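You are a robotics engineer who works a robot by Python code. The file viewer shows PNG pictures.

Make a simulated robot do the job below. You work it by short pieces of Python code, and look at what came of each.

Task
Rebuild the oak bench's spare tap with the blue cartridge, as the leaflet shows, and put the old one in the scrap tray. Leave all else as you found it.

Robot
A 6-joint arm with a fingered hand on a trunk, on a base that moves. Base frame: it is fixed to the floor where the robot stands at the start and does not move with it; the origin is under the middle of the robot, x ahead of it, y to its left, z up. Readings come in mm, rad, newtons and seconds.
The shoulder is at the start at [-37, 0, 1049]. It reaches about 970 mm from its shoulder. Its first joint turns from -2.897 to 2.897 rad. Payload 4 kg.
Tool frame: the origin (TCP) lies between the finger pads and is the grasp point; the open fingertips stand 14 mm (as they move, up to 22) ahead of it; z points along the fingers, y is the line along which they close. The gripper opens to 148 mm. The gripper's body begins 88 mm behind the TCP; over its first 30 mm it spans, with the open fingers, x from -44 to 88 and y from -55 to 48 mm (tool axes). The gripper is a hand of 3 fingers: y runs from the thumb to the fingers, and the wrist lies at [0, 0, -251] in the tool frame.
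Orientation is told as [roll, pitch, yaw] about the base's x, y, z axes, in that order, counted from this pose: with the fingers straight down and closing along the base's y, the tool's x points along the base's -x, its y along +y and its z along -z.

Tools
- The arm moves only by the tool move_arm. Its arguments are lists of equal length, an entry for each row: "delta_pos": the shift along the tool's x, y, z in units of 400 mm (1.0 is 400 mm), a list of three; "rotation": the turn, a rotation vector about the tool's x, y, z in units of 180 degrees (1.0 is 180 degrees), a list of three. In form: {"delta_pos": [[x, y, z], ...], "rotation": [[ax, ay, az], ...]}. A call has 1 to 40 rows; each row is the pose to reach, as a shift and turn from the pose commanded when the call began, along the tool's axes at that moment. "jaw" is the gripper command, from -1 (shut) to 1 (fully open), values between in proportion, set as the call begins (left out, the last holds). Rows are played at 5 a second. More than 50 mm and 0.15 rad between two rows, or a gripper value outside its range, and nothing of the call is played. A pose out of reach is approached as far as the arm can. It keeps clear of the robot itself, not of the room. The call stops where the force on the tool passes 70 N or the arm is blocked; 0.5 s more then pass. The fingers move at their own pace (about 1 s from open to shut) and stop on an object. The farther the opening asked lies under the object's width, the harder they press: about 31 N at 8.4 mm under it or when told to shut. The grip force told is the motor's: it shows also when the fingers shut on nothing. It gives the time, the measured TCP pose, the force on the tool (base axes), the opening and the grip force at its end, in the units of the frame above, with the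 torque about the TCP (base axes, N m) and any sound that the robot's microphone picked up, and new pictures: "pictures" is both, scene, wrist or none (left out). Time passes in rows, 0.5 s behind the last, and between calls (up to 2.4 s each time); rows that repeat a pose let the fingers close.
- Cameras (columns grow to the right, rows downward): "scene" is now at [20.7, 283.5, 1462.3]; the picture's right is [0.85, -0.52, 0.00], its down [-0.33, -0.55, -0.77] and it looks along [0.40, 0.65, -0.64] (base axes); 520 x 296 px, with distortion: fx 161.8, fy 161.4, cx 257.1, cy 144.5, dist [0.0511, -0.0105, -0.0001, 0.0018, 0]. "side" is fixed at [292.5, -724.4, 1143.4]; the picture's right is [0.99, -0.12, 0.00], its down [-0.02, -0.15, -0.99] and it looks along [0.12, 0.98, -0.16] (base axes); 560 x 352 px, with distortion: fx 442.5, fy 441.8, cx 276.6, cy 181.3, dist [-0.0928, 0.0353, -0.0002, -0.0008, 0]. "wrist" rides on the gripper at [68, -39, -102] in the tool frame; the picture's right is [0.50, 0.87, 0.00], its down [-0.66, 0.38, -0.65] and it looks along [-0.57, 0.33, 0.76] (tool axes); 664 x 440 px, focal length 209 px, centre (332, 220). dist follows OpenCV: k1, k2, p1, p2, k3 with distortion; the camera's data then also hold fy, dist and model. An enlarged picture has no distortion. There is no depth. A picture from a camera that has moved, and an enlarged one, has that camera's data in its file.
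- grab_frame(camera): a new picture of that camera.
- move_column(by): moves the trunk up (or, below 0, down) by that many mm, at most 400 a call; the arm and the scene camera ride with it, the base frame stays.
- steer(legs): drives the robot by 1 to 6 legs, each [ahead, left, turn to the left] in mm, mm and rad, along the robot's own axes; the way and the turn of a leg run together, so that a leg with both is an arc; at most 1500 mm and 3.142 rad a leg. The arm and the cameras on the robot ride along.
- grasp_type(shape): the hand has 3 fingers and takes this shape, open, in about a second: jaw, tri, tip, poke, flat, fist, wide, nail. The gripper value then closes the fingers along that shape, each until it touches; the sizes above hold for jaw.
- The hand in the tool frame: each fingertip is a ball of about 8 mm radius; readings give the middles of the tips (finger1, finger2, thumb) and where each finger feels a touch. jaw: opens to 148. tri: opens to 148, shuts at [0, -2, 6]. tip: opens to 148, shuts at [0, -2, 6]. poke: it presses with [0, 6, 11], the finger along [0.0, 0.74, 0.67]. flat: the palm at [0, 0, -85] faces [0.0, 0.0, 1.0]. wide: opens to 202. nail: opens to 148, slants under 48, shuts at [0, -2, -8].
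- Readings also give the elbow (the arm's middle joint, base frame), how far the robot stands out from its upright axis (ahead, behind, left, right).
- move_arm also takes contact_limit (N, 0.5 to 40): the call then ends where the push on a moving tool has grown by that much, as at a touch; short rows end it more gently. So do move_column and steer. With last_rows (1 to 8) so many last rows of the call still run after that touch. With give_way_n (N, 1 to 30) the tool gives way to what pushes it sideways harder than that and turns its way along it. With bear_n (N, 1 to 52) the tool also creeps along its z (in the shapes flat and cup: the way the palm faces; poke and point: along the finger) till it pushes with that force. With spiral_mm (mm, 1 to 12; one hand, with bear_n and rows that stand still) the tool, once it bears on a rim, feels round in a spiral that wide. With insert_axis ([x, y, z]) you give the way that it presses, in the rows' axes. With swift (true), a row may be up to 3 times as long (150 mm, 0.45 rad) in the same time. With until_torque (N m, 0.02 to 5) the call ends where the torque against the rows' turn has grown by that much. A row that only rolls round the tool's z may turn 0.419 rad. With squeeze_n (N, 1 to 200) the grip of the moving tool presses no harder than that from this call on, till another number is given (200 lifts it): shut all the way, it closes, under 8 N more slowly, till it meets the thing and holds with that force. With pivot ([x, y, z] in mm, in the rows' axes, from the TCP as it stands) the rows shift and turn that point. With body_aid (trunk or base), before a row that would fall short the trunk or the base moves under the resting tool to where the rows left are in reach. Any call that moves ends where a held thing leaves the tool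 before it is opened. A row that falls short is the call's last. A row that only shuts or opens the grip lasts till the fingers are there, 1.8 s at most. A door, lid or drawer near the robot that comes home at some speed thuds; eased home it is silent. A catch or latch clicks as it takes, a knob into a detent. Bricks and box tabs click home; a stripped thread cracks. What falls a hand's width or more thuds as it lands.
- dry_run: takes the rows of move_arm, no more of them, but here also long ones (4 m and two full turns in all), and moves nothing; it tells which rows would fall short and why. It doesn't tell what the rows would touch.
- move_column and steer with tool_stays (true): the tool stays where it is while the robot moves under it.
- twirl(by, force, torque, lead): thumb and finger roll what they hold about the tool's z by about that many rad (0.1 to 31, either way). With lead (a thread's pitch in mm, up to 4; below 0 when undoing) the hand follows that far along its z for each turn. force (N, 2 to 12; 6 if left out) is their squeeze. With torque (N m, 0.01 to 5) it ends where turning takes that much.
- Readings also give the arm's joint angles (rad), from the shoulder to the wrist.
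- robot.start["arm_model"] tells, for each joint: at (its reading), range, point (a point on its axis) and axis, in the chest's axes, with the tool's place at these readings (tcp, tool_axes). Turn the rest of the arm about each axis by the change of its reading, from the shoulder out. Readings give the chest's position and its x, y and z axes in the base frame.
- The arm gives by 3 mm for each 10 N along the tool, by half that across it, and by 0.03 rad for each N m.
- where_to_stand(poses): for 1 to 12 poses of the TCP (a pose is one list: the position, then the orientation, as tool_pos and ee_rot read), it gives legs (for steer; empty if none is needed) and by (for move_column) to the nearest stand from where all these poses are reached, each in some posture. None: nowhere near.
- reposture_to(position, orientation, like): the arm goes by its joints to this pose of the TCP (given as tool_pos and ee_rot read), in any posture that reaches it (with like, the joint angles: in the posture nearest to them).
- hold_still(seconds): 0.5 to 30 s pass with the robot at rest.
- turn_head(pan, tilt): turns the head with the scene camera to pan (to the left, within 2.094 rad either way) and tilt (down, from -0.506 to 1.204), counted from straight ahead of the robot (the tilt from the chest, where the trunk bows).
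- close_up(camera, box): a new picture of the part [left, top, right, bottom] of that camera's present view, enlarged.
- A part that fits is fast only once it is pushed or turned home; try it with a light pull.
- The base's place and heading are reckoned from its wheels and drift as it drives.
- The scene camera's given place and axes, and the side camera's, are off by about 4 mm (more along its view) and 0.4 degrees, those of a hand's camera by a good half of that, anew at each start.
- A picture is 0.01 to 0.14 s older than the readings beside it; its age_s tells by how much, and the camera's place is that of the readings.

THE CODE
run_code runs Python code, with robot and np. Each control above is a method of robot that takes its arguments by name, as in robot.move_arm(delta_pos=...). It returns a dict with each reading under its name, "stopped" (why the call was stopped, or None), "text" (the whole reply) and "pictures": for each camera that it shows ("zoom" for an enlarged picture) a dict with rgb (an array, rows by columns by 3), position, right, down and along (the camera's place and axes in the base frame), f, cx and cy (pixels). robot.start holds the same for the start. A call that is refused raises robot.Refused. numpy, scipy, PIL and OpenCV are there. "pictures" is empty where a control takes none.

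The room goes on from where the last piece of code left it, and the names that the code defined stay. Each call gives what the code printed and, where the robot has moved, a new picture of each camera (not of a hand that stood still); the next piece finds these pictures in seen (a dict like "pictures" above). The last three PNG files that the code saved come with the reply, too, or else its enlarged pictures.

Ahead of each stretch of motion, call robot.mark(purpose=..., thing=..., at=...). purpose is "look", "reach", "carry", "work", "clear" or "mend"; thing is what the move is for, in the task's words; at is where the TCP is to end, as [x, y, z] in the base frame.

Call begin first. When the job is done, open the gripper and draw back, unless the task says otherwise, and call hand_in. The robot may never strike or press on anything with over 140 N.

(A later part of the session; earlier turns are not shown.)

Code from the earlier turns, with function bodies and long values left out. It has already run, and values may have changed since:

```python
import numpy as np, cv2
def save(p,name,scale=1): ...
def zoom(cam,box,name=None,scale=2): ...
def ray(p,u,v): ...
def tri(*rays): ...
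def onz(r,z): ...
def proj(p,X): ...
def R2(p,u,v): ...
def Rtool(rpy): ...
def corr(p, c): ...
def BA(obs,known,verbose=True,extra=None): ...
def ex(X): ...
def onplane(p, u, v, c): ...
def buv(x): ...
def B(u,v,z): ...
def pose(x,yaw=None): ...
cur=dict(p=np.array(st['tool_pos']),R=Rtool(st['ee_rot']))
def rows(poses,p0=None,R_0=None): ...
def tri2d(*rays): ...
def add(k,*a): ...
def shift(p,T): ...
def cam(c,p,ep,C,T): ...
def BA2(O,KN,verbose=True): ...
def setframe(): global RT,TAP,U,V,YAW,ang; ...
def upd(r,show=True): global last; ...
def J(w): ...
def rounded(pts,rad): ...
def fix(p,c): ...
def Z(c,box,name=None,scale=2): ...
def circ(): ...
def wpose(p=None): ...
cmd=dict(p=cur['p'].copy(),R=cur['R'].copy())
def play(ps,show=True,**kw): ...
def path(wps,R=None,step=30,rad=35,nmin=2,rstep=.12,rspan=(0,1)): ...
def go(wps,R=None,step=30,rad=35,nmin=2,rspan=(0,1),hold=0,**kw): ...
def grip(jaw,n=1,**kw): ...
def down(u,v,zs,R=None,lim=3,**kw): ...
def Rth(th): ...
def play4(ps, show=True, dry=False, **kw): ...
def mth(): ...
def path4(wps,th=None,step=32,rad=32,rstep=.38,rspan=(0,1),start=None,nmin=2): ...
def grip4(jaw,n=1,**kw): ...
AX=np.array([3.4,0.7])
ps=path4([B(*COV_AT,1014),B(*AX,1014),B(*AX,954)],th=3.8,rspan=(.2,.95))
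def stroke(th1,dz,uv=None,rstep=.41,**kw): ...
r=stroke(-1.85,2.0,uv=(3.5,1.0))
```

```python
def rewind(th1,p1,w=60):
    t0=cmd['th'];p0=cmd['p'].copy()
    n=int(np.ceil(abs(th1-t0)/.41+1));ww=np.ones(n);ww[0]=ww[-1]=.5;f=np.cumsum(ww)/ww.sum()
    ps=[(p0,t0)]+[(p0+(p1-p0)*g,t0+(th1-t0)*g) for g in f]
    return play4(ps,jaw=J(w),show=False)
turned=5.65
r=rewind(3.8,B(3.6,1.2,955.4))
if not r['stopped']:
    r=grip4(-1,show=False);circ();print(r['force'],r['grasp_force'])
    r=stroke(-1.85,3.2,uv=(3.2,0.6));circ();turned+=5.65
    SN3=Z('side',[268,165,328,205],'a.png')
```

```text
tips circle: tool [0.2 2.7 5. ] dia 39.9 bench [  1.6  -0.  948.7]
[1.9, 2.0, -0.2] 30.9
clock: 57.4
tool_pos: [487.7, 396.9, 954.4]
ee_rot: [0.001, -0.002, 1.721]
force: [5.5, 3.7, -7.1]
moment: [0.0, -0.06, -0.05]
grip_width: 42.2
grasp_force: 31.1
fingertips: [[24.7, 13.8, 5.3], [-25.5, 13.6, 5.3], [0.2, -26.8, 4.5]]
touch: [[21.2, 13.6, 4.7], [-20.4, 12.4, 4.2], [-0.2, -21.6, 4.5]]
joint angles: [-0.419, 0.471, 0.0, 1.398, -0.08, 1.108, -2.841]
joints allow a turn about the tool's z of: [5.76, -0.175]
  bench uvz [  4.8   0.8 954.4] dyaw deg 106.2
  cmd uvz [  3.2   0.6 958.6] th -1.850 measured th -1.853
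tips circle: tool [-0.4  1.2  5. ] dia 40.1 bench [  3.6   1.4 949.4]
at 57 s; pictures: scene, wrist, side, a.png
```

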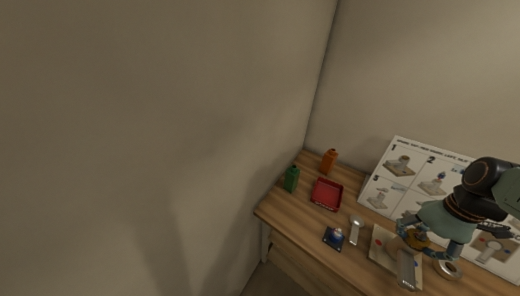

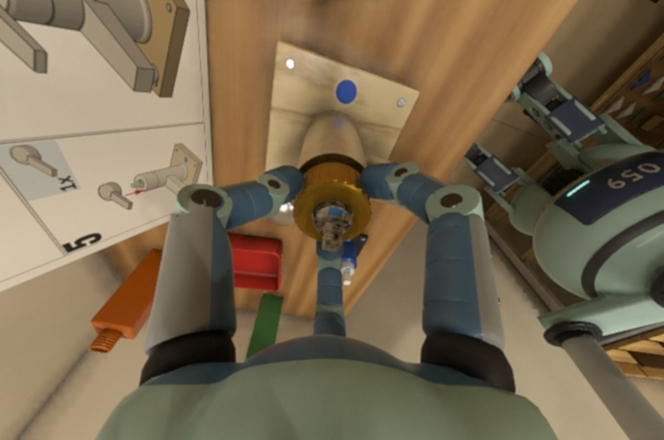

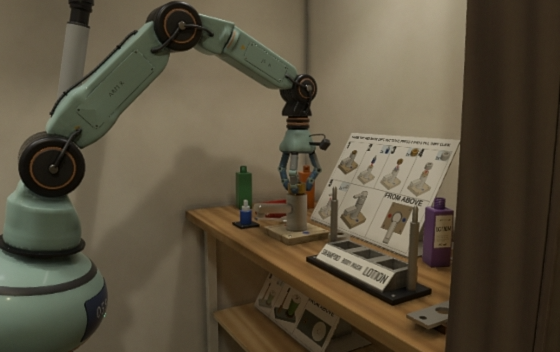

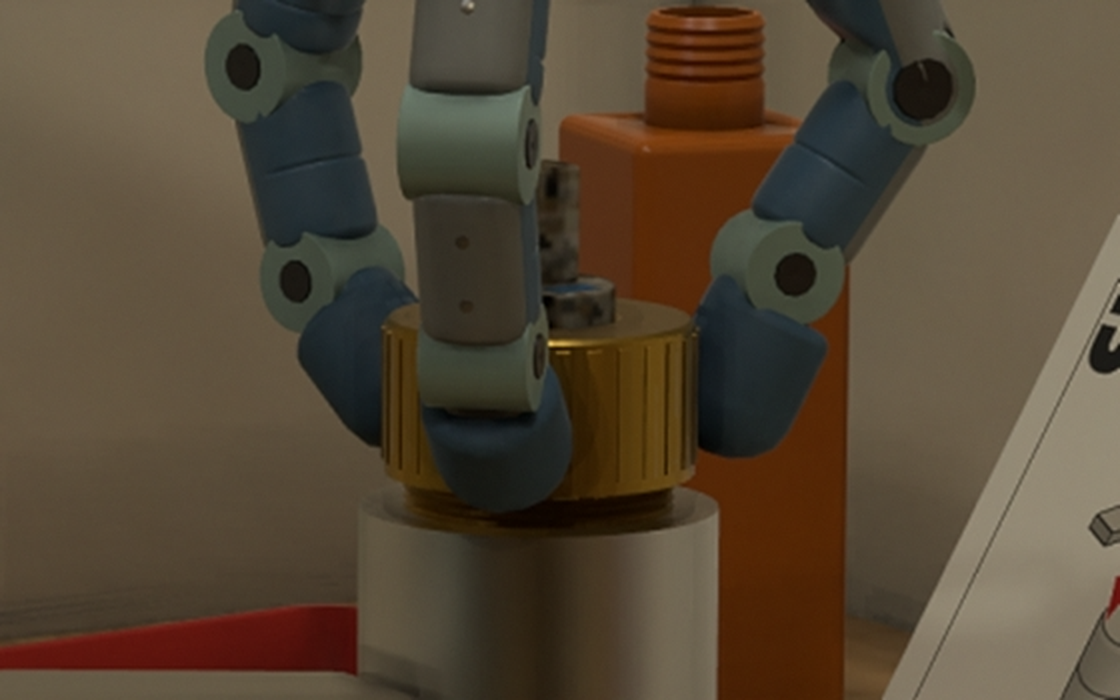

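```python
r=rewind(3.8,B(3.3,0.7,956.8))
if not r['stopped']:
    r=grip4(-1,show=False);circ();print(r['force'],r['grasp_force'],buv(cur['p']))
    r=stroke(-1.85,3.2,uv=(3.4,0.7));circ();turned+=5.65
    SN4=Z('side',[268,165,328,205],'a.png')
```

```text
tips circle: tool [ 0.1 -0.6  6. ] dia 42.3 bench [  3.2   0.6 949.5]
[-0.3, -0.3, 0.3] 31.5 [  2.6   0.5 955.5]
clock: 67.2
tool_pos: [486.9, 395.8, 957.5]
ee_rot: [0.0, -0.004, 1.719]
force: [-1.7, 3.5, -2.8]
moment: [0.0, 0.0, -0.05]
grip_width: 42.4
grasp_force: 31.6
fingertips: [[23.6, 15.5, 5.0], [-22.8, 13.9, 6.4], [0.6, -28.5, 5.2]]
touch: [[21.2, 12.1, 4.7], [-19.7, 12.0, 5.6], [1.3, -23.4, 5.5]]
joint angles: [-0.419, 0.469, 0.0, 1.395, -0.075, 1.114, -2.843]
joints allow a turn about the tool's z of: [5.76, -0.175]
  bench uvz [  3.6   0.1 957.5] dyaw deg 106.0
  cmd uvz [  3.4   0.7 960. ] th -1.850 measured th -1.851
tips circle: tool [ 0.9 -0.7  5.5] dia 39.7 bench [  4.  -1. 952.]
at 67 s; pictures: scene, wrist, side, a.png
```

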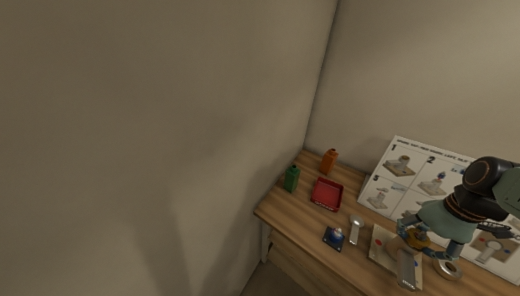

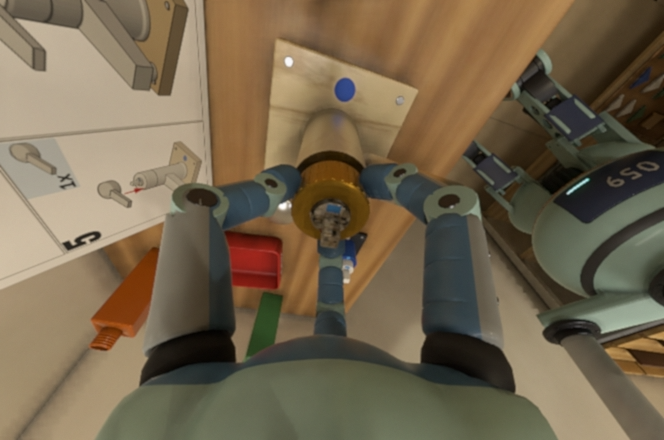

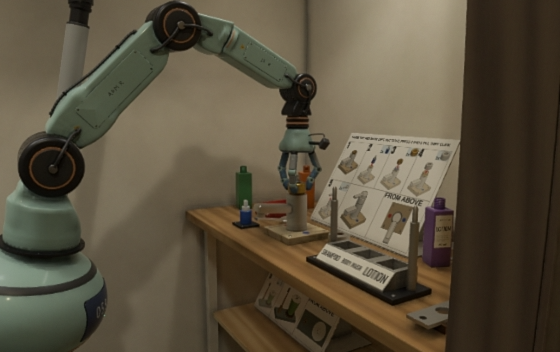

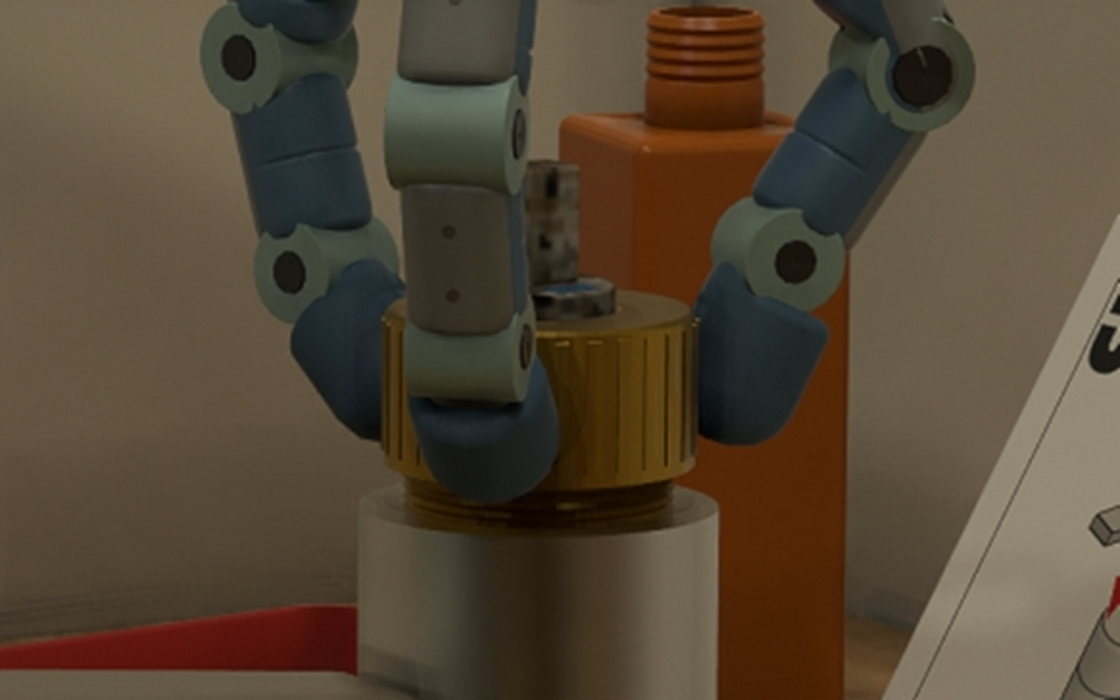

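```python
r=rewind(3.8,B(3.3,0.7,958.1))
if not r['stopped']:
    r=grip4(-1,show=False);circ();print(r['force'],r['grasp_force'],buv(cur['p']))
    r=stroke(-1.85,3.6,uv=(3.4,0.9));circ();turned+=5.65
    SN5=Z('side',[268,165,328,205],'a.png')
```

```text
tips circle: tool [-0.9 -0.2  4.9] dia 40.3 bench [  3.6  -0.5 951.8]
[0.4, -1.0, 0.7] 31.1 [  3.7  -1.4 956.7]
clock: 77.3
tool_pos: [485.5, 395.7, 961.3]
ee_rot: [0.005, 0.002, 1.718]
force: [-0.7, -0.2, -0.8]
moment: [-0.01, -0.02, 0.01]
grip_width: 44.6
grasp_force: 31.2
fingertips: [[23.0, 14.8, 5.1], [-23.7, 14.2, 4.4], [-0.6, -28.0, 4.7]]
touch: [[18.7, 11.5, 4.9], [-20.6, 11.7, 5.0], [0.0, -23.4, 5.4]]
joint angles: [-0.422, 0.468, 0.0, 1.388, -0.082, 1.127, -2.838]
joints allow a turn about the tool's z of: [5.76, -0.175]
  bench uvz [  2.3   0.5 961.3] dyaw deg 106.0
  cmd uvz [  3.4   0.9 961.7] th -1.850 measured th -1.850
tips circle: tool [-0.2 -0.3  4.7] dia 39.3 bench [  2.6   0.6 956.6]
at 77 s; pictures: scene, wrist, side, a.png
```

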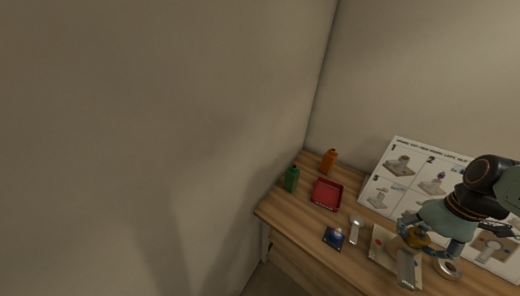

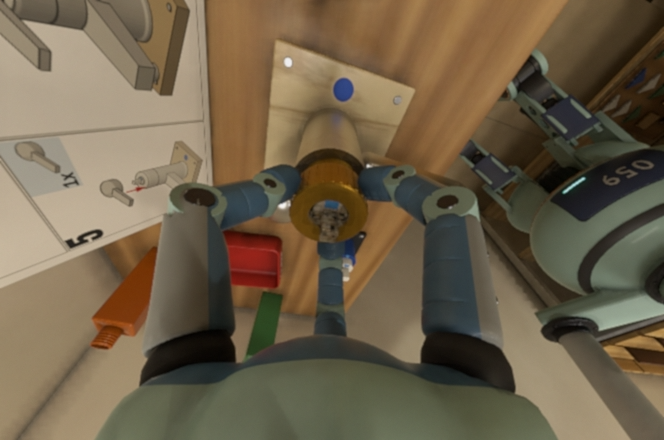

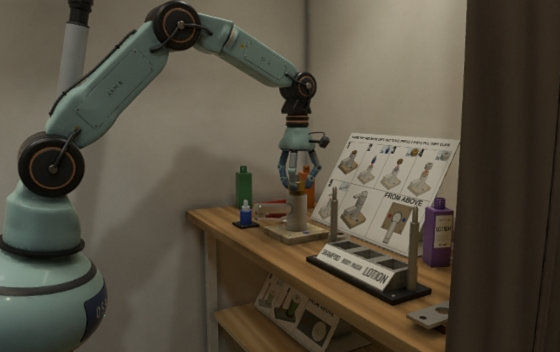

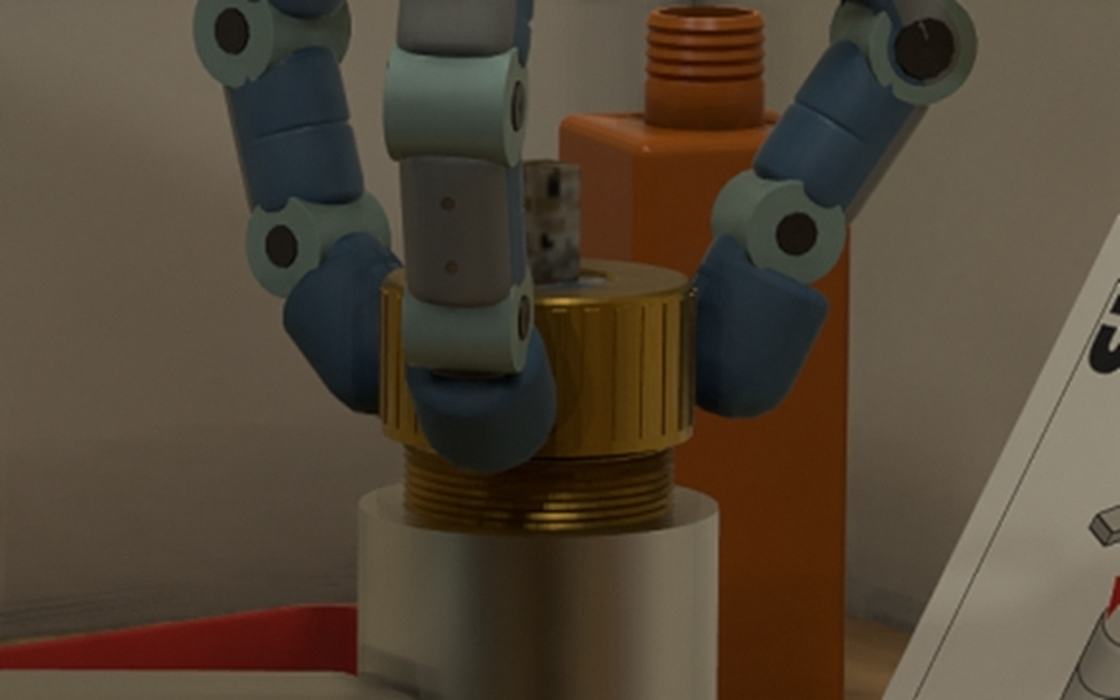

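```python
NUT_AT=(-92,-114)
robot.mark(purpose='carry',thing="spare tap's nut",at=B(*NUT_AT,837).tolist())
ps=[(B(3.4,0.9,z),-1.85) for z in (966,973,983,995)]
ps+=path4([B(3.4,0.9,1020),B(*NUT_AT,1020),B(*NUT_AT,848)],th=0.,start=ps[-1][0],rspan=(0.05,.65),rstep=.3)
for p,t in ps: print(buv(p),round(t,2))
play4(ps,dry=True)
r=play4(ps,swift=True)
def down4(u,v,zs,lim=3,**kw):
    r=play4([(B(u,v,z),cmd['th']) for z in zs],contact_limit=lim,**kw)
    if r['stopped']:
        cmd['p']=B(u,v,cur['p'][2]);print('  cmd now',buv(cmd['p']))
    return r
if not r['stopped']:
    r=down4(*NUT_AT,(845,842,840,838,836,834,832));circ()
    S5=Z('side',[268,165,328,205],'a.png');C7=Z('scene',[390,215,440,260],'b.png')
```

```text
[  3.4   0.9 966. ] -1.85
[  3.4   0.9 973. ] -1.85
[  3.4   0.9 983. ] -1.85
[  3.4   0.9 995. ] -1.85
[   1.9   -0.9 1006.7] -1.82
[  -6.3  -10.7 1017.6] -1.66
[ -19.8  -27.  1020. ] -1.44
[ -35.6  -46.1 1020. ] -1.18
[ -53.1  -67.2 1020. ] -0.9
[ -71.7  -89.5 1020. ] -0.62
[ -88.6 -109.9 1008.8] -0.36
[ -92.  -114.   979.9] -0.15
[ -92.  -114.   950.9] -0.01
[ -92.  -114.   923.5] 0.0
[ -92.  -114.   898.7] 0.0
[ -92.  -114.   877.3] 0.0
[ -92.  -114.   860.1] 0.0
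[ -92. -114.  848.] 0.0
every row is in reach
fingertips at the last pose, as now bent (base frame): [[422.0, 270.0, 842.0], [468.0, 264.0, 842.0], [439.0, 226.0, 842.0]]
clock: 81.4
tool_pos: [442.1, 252.9, 848.1]
ee_rot: [0.005, 0.002, -0.132]
force: [-0.6, 0.4, -1.2]
moment: [-0.02, 0.0, 0.01]
grip_width: 44.2
grasp_force: 31.1
fingertips: [[23.0, 14.8, 5.1], [-23.6, 15.6, 4.6], [-0.6, -28.0, 4.7]]
touch: [[18.9, 12.0, 5.3], [-20.7, 12.6, 4.6], [-0.7, -24.5, 5.2]]
joint angles: [-0.166, 0.422, 0.0, 1.834, -0.038, 0.71, -1.244]
joints allow a turn about the tool's z of: [4.189, -1.745]
  bench uvz [ -92.4 -114.9  848.1] dyaw deg -0.0
  cmd uvz [ -92. -114.  848.] th 0.000 measured th 0.000
clock: 83.4
tool_pos: [441.3, 252.5, 834.7]
ee_rot: [0.005, 0.002, -0.132]
force: [0.1, 0.3, 0.8]
moment: [-0.04, -0.02, -0.03]
grip_width: 44.2
grasp_force: 31.0
fingertips: [[23.0, 14.8, 5.1], [-23.6, 15.6, 4.6], [-0.6, -28.0, 4.7]]
touch: [[19.0, 11.9, 4.7], [-21.0, 11.5, 5.9], [-1.4, -23.7, 4.8]]
joint angles: [-0.166, 0.445, 0.0, 1.84, -0.042, 0.681, -1.243]
joints allow a turn about the tool's z of: [4.189, -1.745]
stopped in row 7: the force on the tool changed by as much as was asked; the commanded pose now lies on the row's line, as far along as the tool got
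  bench uvz [ -93.3 -115.   834.7] dyaw deg -0.0
  !! commanded pose to be re-based
  cmd uvz [ -92. -114.  832.] th 0.000 measured th 0.000
  cmd now [ -92.  -114.   834.7]
tips circle: tool [-0.6 -0.1  4.8] dia 39.8 bench [ -92.8 -115.3  829.9]
at 83 s; pictures: scene, wrist, side, a.png, b.png
```

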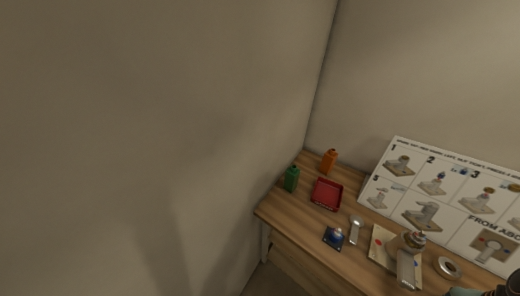

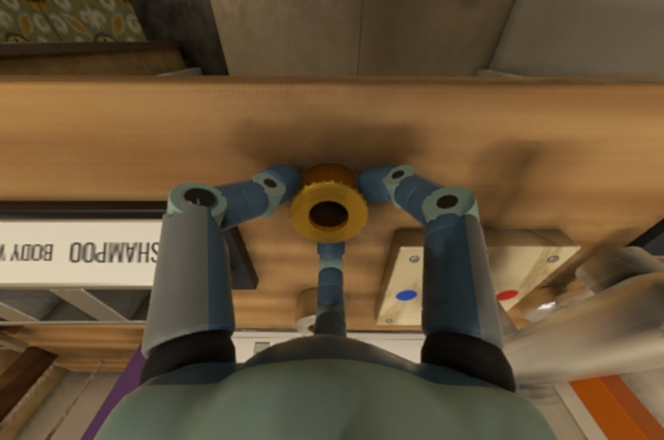

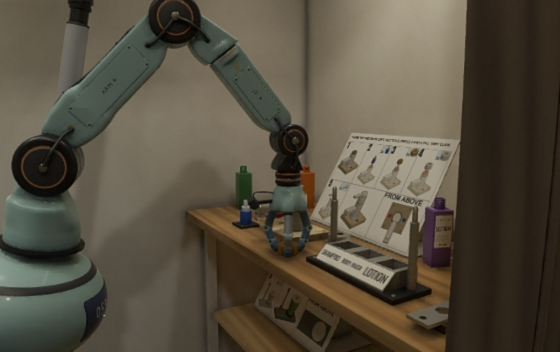

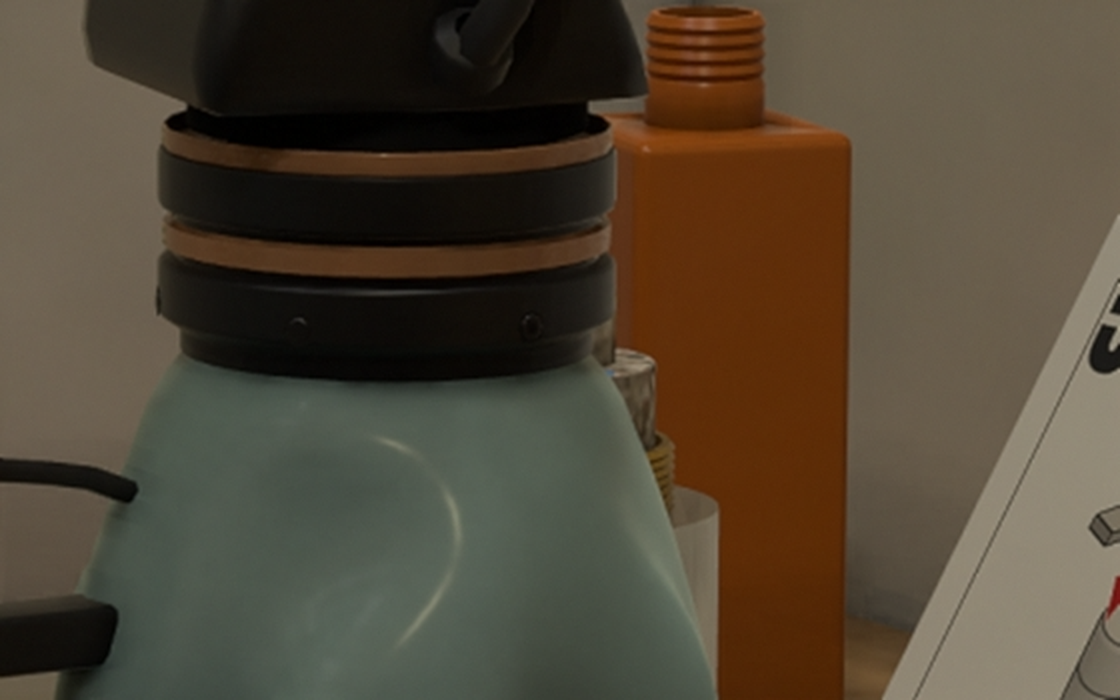

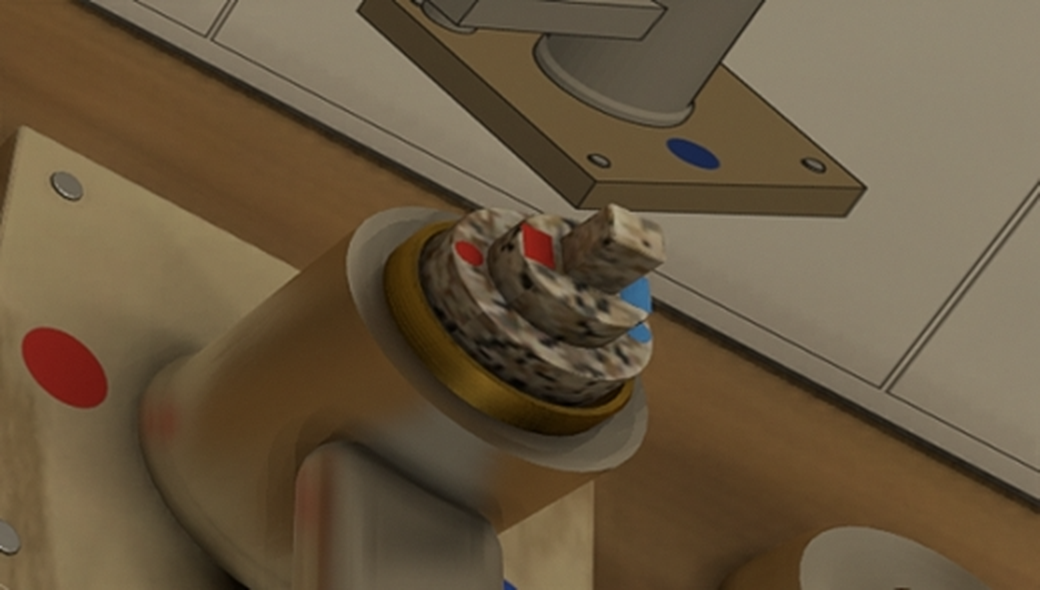

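```python
NUT_Z=cmd['p'][2]
robot.mark(purpose='clear',thing="spare tap's nut",at=B(*NUT_AT,836).tolist())
r=play4([(B(*NUT_AT,835.7),0.)],jaw=J(60),show=False)
WNd=Z('wrist',[235,50,435,260])
robot.mark(purpose='reach',thing="old cartridge",at=B(*AX,958).tolist())
ps=path4([B(*NUT_AT,1012),B(*AX,1012),B(*AX,958)],step=34)
r=play4(ps,jaw=J(58))
SO0=Z('side',[268,165,328,205],'a.png');WO0=Z('wrist',[235,50,435,260],'b.png')
```

```text
clock: 88.0
tool_pos: [486.3, 395.6, 957.5]
ee_rot: [0.003, 0.002, -0.132]
force: [0.8, 1.3, -1.0]
moment: [0.01, 0.03, -0.01]
grip_width: 58.6
grasp_force: 0.1
fingertips: [[32.4, 17.1, 6.1], [-32.3, 18.1, 5.9], [-0.1, -37.1, 6.1]]
joint angles: [-0.419, 0.469, 0.0, 1.395, -0.079, 1.114, -0.988]
joints allow a turn about the tool's z of: [4.014, -1.92]
  bench uvz [  3.    0.1 957.5] dyaw deg -0.0
  cmd uvz [  3.4   0.7 958. ] th 0.000 measured th 0.000
at 88 s; pictures: scene, wrist, side, a.png, b.png
```

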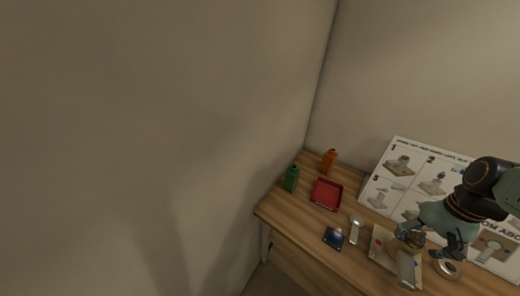

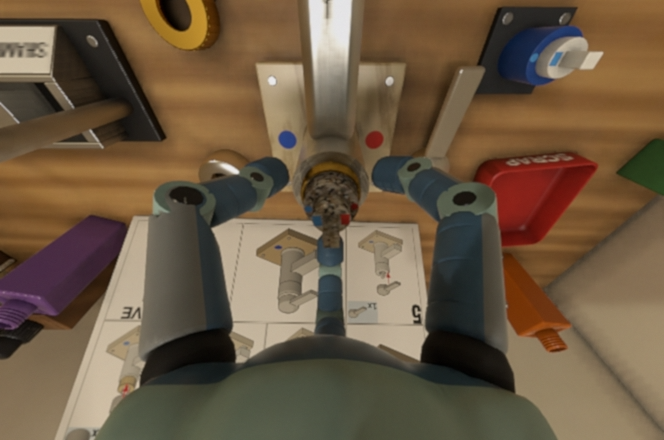

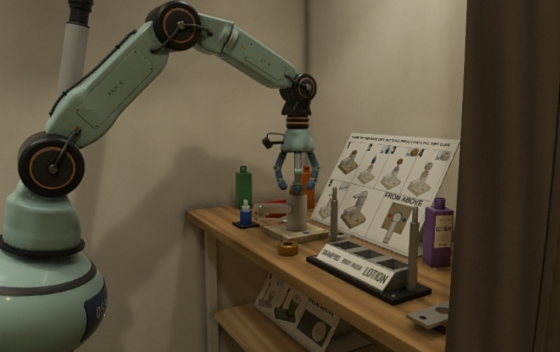

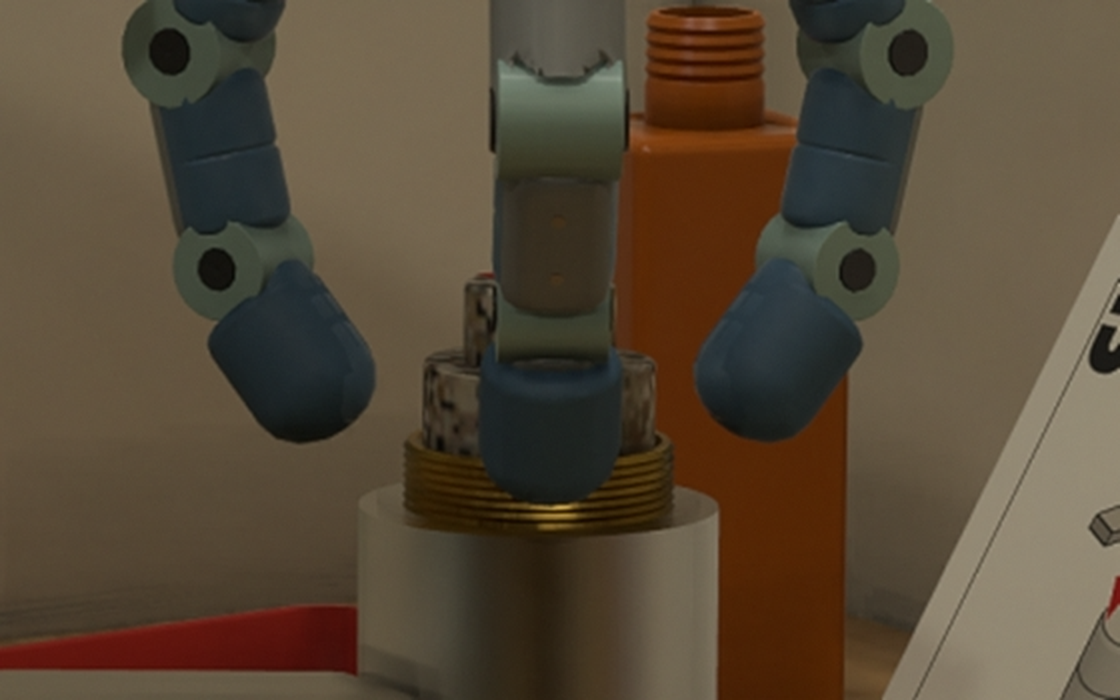

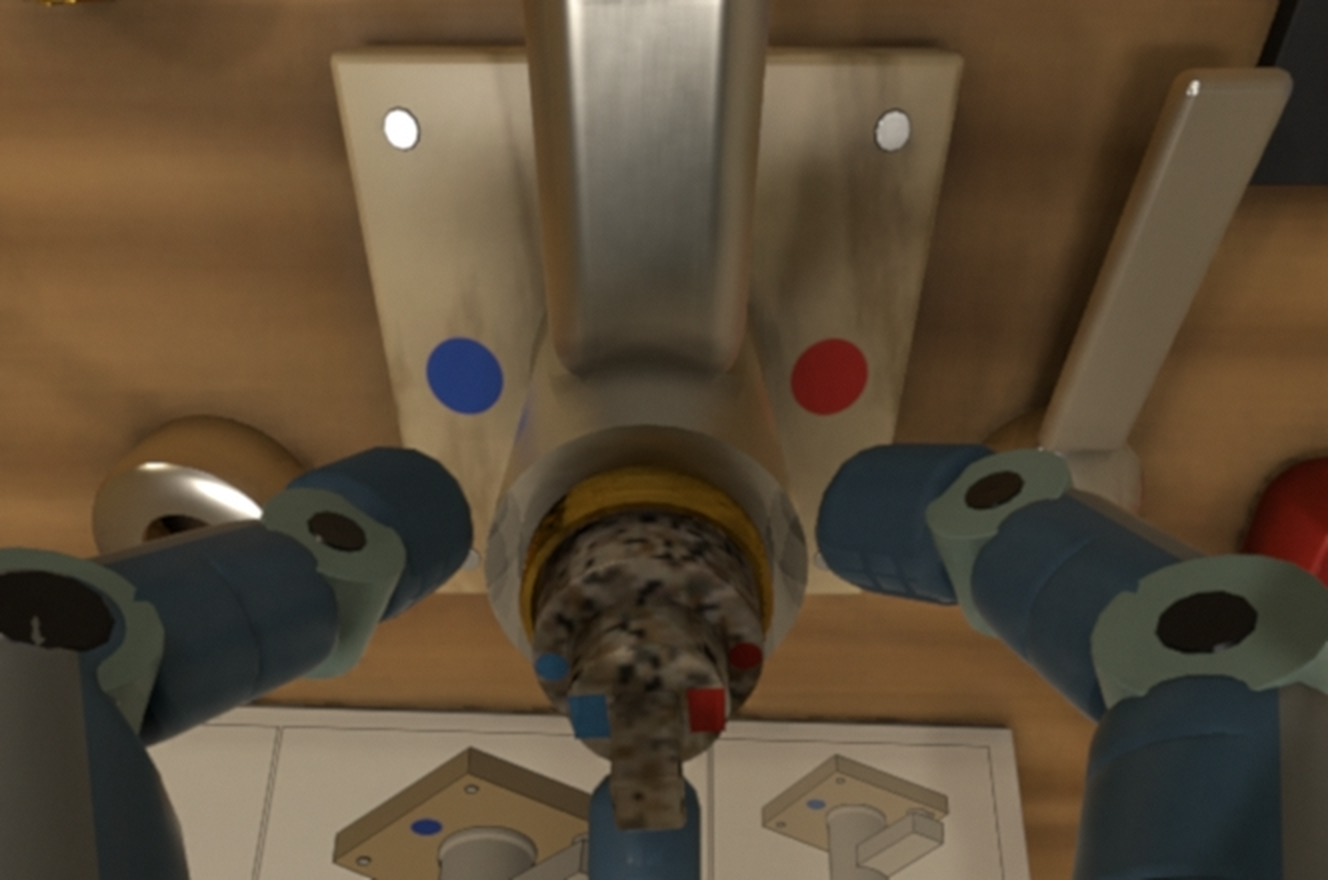

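```python
r=grip4(-1);circ()
WO1=Z('wrist',[235,50,435,260]);SO1=Z('side',[268,165,328,205],'a.png')
robot.mark(purpose='work',thing="old cartridge",at=B(*AX,970).tolist())
r=play4([(B(*AX,z),0.) for z in (959,960.5,962,964,966,968,970)],contact_limit=22);circ()
SO2=Z('side',[268,165,328,205],'b.png');WO2=Z('wrist',[235,50,435,260],'c.png')
```

```text
clock: 89.7
tool_pos: [486.0, 395.6, 957.7]
ee_rot: [0.003, 0.002, -0.132]
force: [-0.7, -0.1, 0.2]
mean force: [-0.23, 0.03, -0.02]
moment: [-0.01, -0.01, 0.01]
grip_width: 30.0
grasp_force: 21.5
fingertips: [[19.3, 11.2, 5.3], [-20.3, 11.9, 5.3], [-0.5, -21.0, 4.7]]
touch: [[14.9, 9.7, 6.0], [-15.9, 10.6, 5.2], [-0.2, -16.7, 4.9]]
joint angles: [-0.419, 0.469, 0.0, 1.396, -0.079, 1.114, -0.988]
joints allow a turn about the tool's z of: [4.014, -1.92]
  bench uvz [  2.7   0.2 957.7] dyaw deg -0.0
  cmd uvz [  3.4   0.7 958. ] th 0.000 measured th 0.000
tips circle: tool [-0.7  1.3  5.1] dia 28.6 bench [  3.9   1.  952.6]
clock: 91.4
tool_pos: [486.5, 395.6, 970.1]
ee_rot: [0.003, 0.001, -0.132]
force: [-0.6, 0.2, -1.6]
moment: [-0.02, 0.01, 0.04]
grip_width: 30.0
grasp_force: 30.7
fingertips: [[18.2, 10.9, 5.4], [-20.3, 11.9, 5.3], [0.3, -20.4, 5.1]]
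touch: [[13.6, 9.1, 4.7], [-15.3, 9.6, 4.4], [-0.1, -15.1, 5.3]]
joint angles: [-0.421, 0.457, 0.0, 1.381, -0.079, 1.14, -0.99]
joints allow a turn about the tool's z of: [4.014, -1.92]
  bench uvz [  3.2   0.  970.1] dyaw deg -0.0
  cmd uvz [  3.4   0.7 970. ] th 0.000 measured th 0.000
tips circle: tool [-1.3  1.3  5.3] dia 27.5 bench [  4.9   0.5 964.8]
at 91 s; pictures: scene, wrist, side, a.png, b.png, c.png
```

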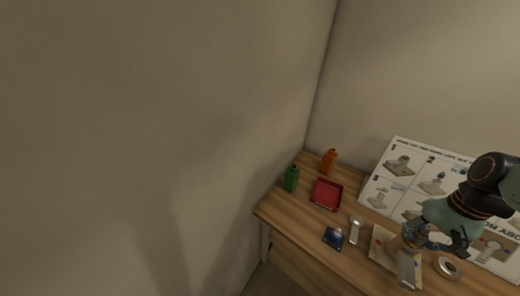

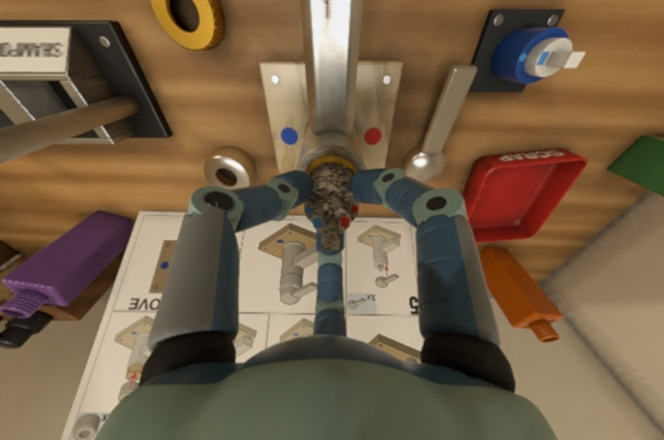

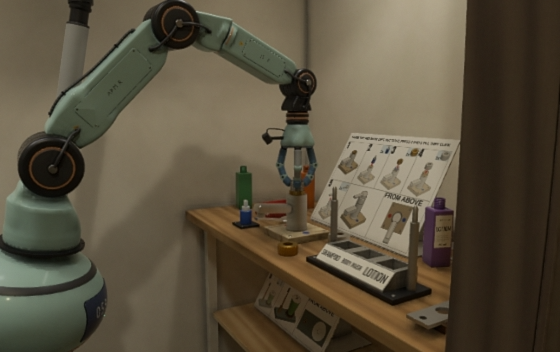

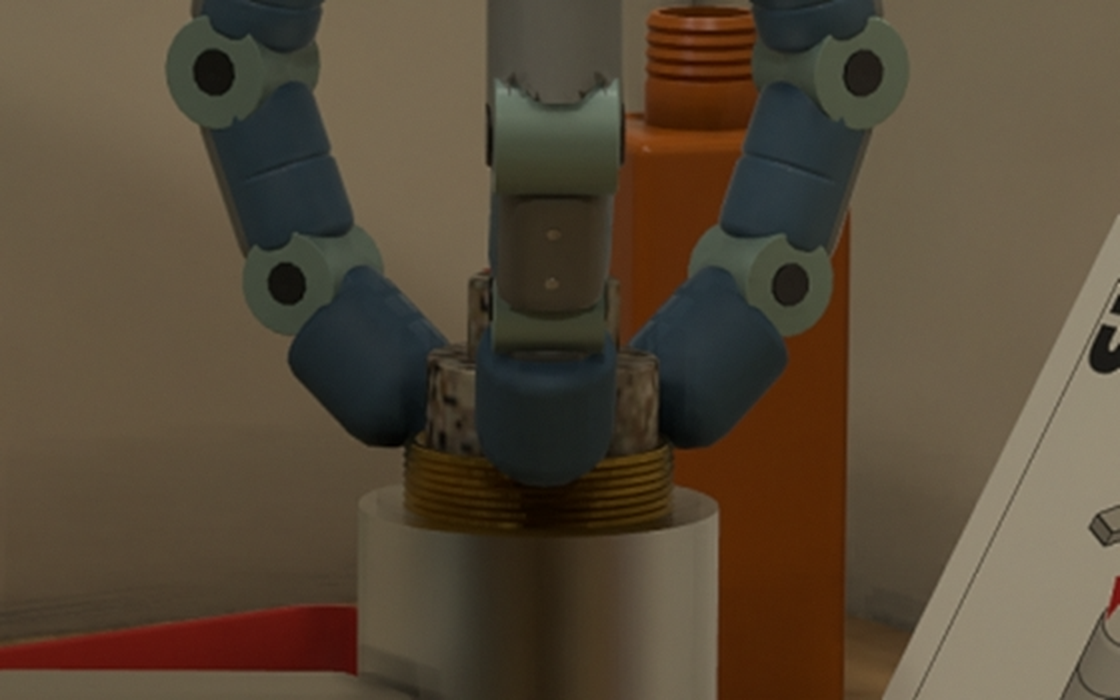

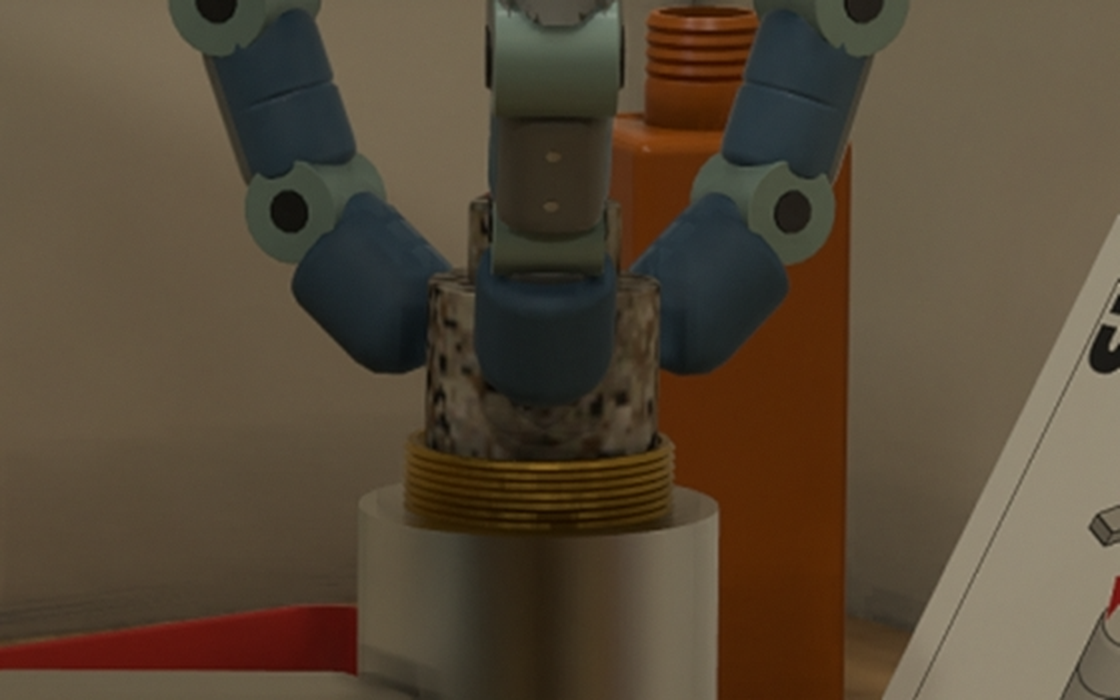

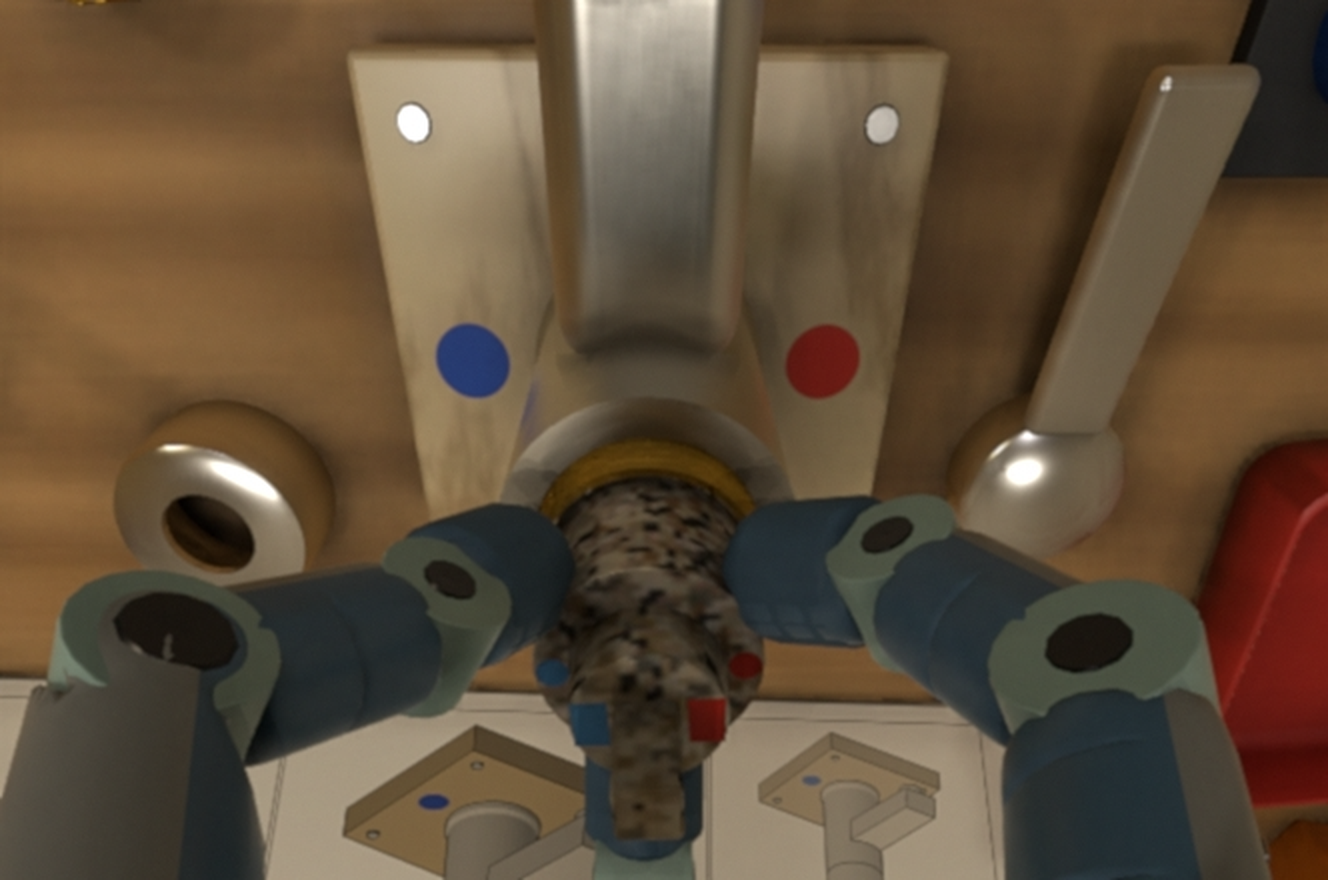

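```python
robot.mark(purpose='work',thing="old cartridge",at=B(*AX,1004).tolist())
r=play4([(B(*AX,z),0.) for z in (973,978,984,991,998,1004)]);circ()
SO3=Z('side',[268,160,328,200],'a.png');C8=Z('scene',[390,215,440,260],'b.png');WO3=Z('wrist',[270,100,400,260],'c.png')
```

```text
clock: 93.0
tool_pos: [486.4, 395.0, 1004.0]
ee_rot: [0.005, 0.001, -0.132]
force: [-0.5, -0.8, -0.6]
moment: [0.01, 0.01, -0.02]
grip_width: 30.0
grasp_force: 30.9
fingertips: [[18.2, 10.9, 5.4], [-20.3, 11.9, 5.3], [0.3, -20.4, 5.1]]
touch: [[14.6, 10.8, 5.1], [-15.7, 9.9, 4.5], [1.0, -15.8, 5.4]]
joint angles: [-0.426, 0.429, 0.0, 1.328, -0.077, 1.22, -0.991]
joints allow a turn about the tool's z of: [4.014, -1.92]
  bench uvz [   2.8   -0.5 1004. ] dyaw deg -0.0
  cmd uvz [   3.4    0.7 1004. ] th 0.000 measured th 0.000
tips circle: tool [-1.3  1.3  5.3] dia 27.5 bench [  4.6   0.  998.7]
at 93 s; pictures: scene, wrist, side, a.png, b.png, c.png
```

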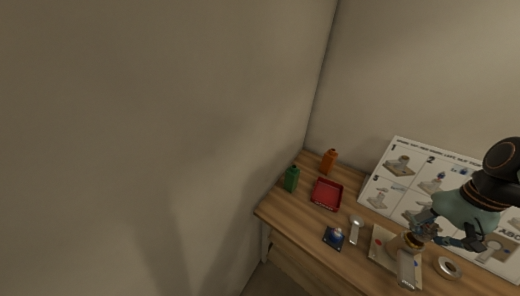

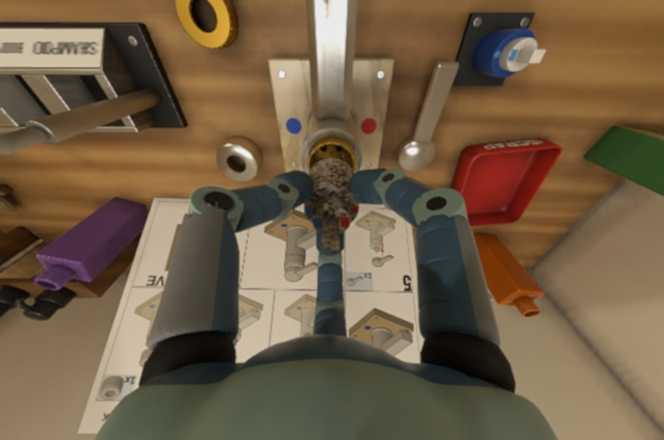

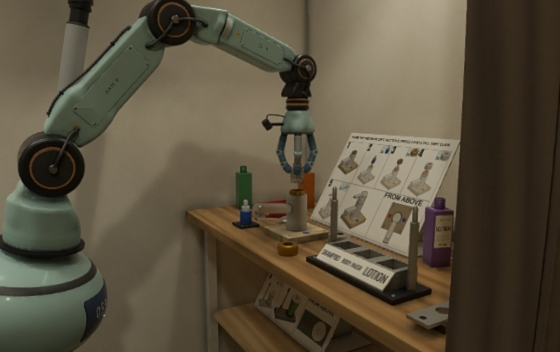

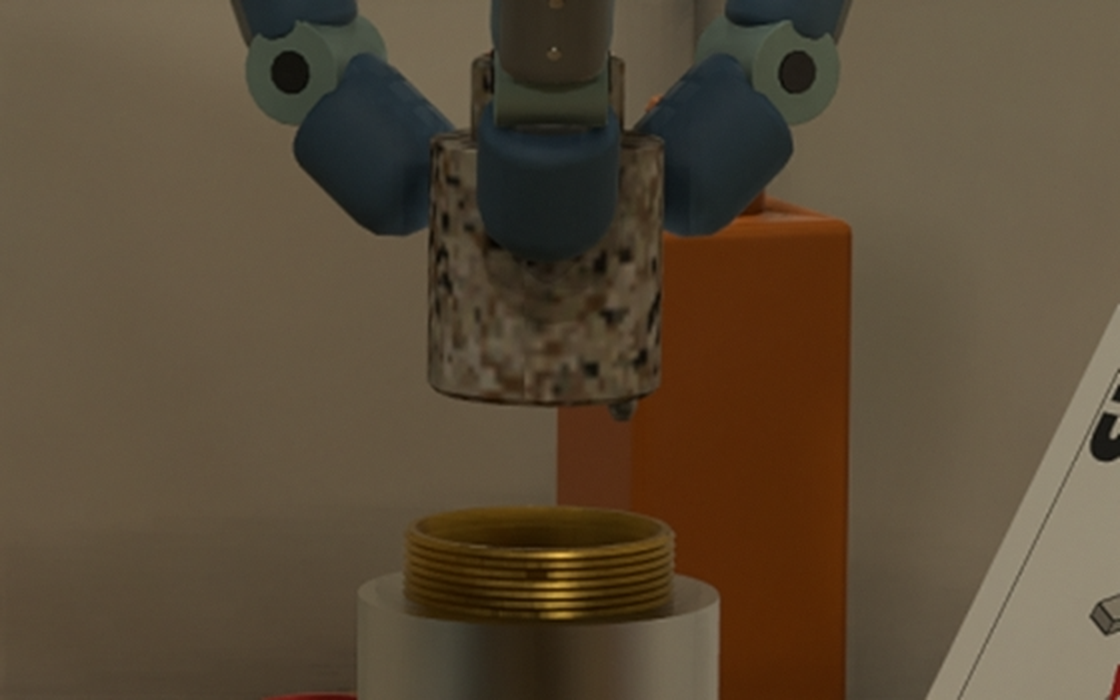

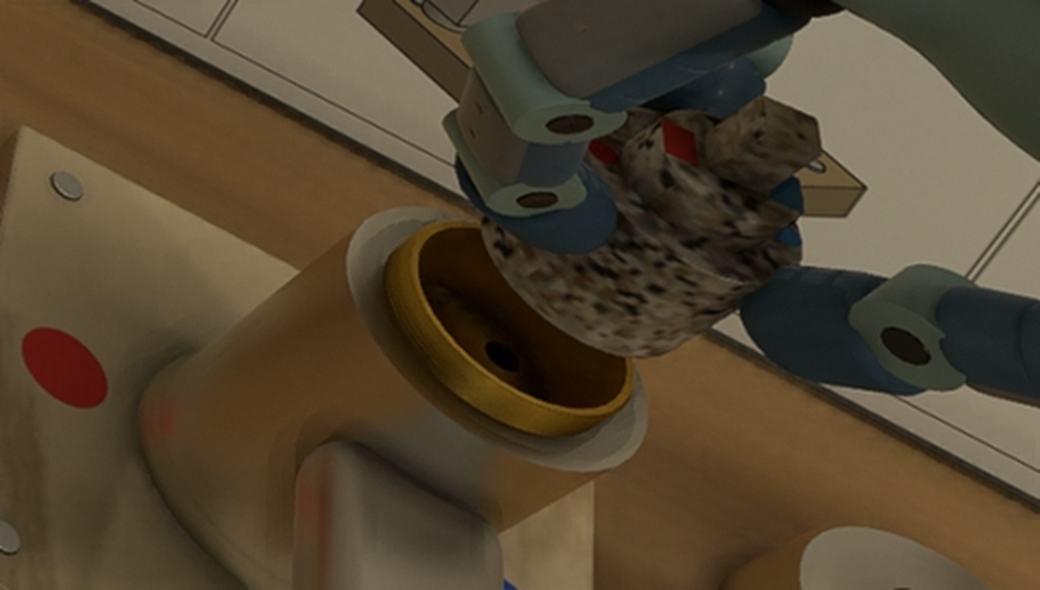

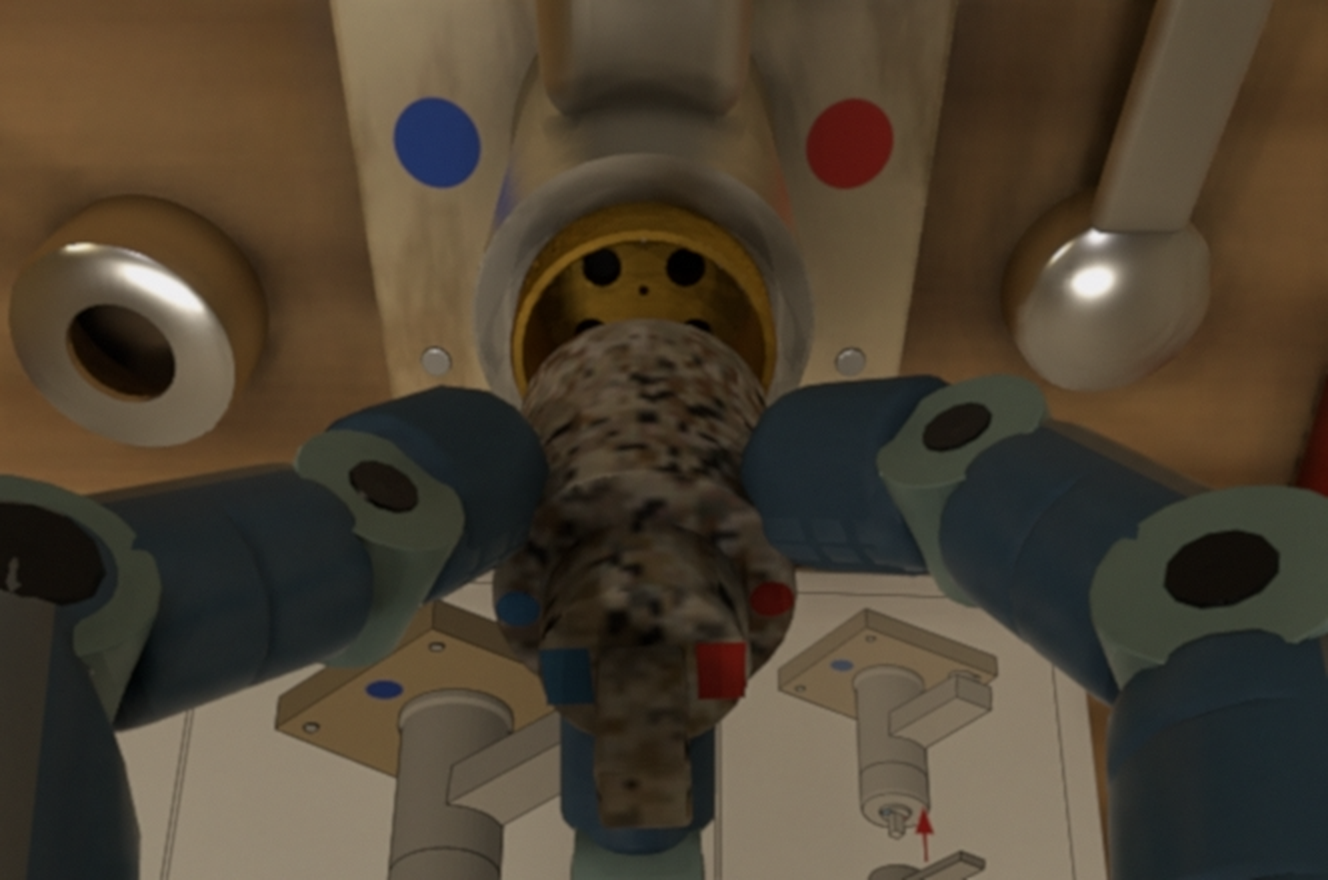

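```python
TR=(76,236)
robot.mark(purpose='carry',thing="old cartridge",at=B(*TR,868).tolist())
ps=path4([B(35,105,1004),B(*TR,965),B(*TR,879)],step=36,rad=60)
for p,t in ps: print(buv(p),round(t,2))
play4(ps+[(B(*TR,860),0.)],dry=True)
```

```text
[   7.6   14.6 1004. ] 0.0
[  13.7   34.8 1004. ] 0.0
[  21.4   60.2 1003.8] 0.0
[  30.3   89.4 1001.8] 0.0
[ 40.  120.8 997.1] 0.0
[ 50.  153.  989.6] 0.0
[ 60.  184.7 980.1] 0.0
[ 68.7 212.6 964.7] 0.0
[ 74.  229.7 940.4] 0.0
[ 75.9 235.6 914.7] 0.0
[ 76.  236.  893.5] 0.0
[ 76. 236. 879.] 0.0
every row is in reach
fingertips at the last pose, as now bent (base frame): [[448.0, 654.0, 855.0], [486.0, 650.0, 855.0], [462.0, 621.0, 855.0]]
at 93 s; pictures: scene, wrist, side
```

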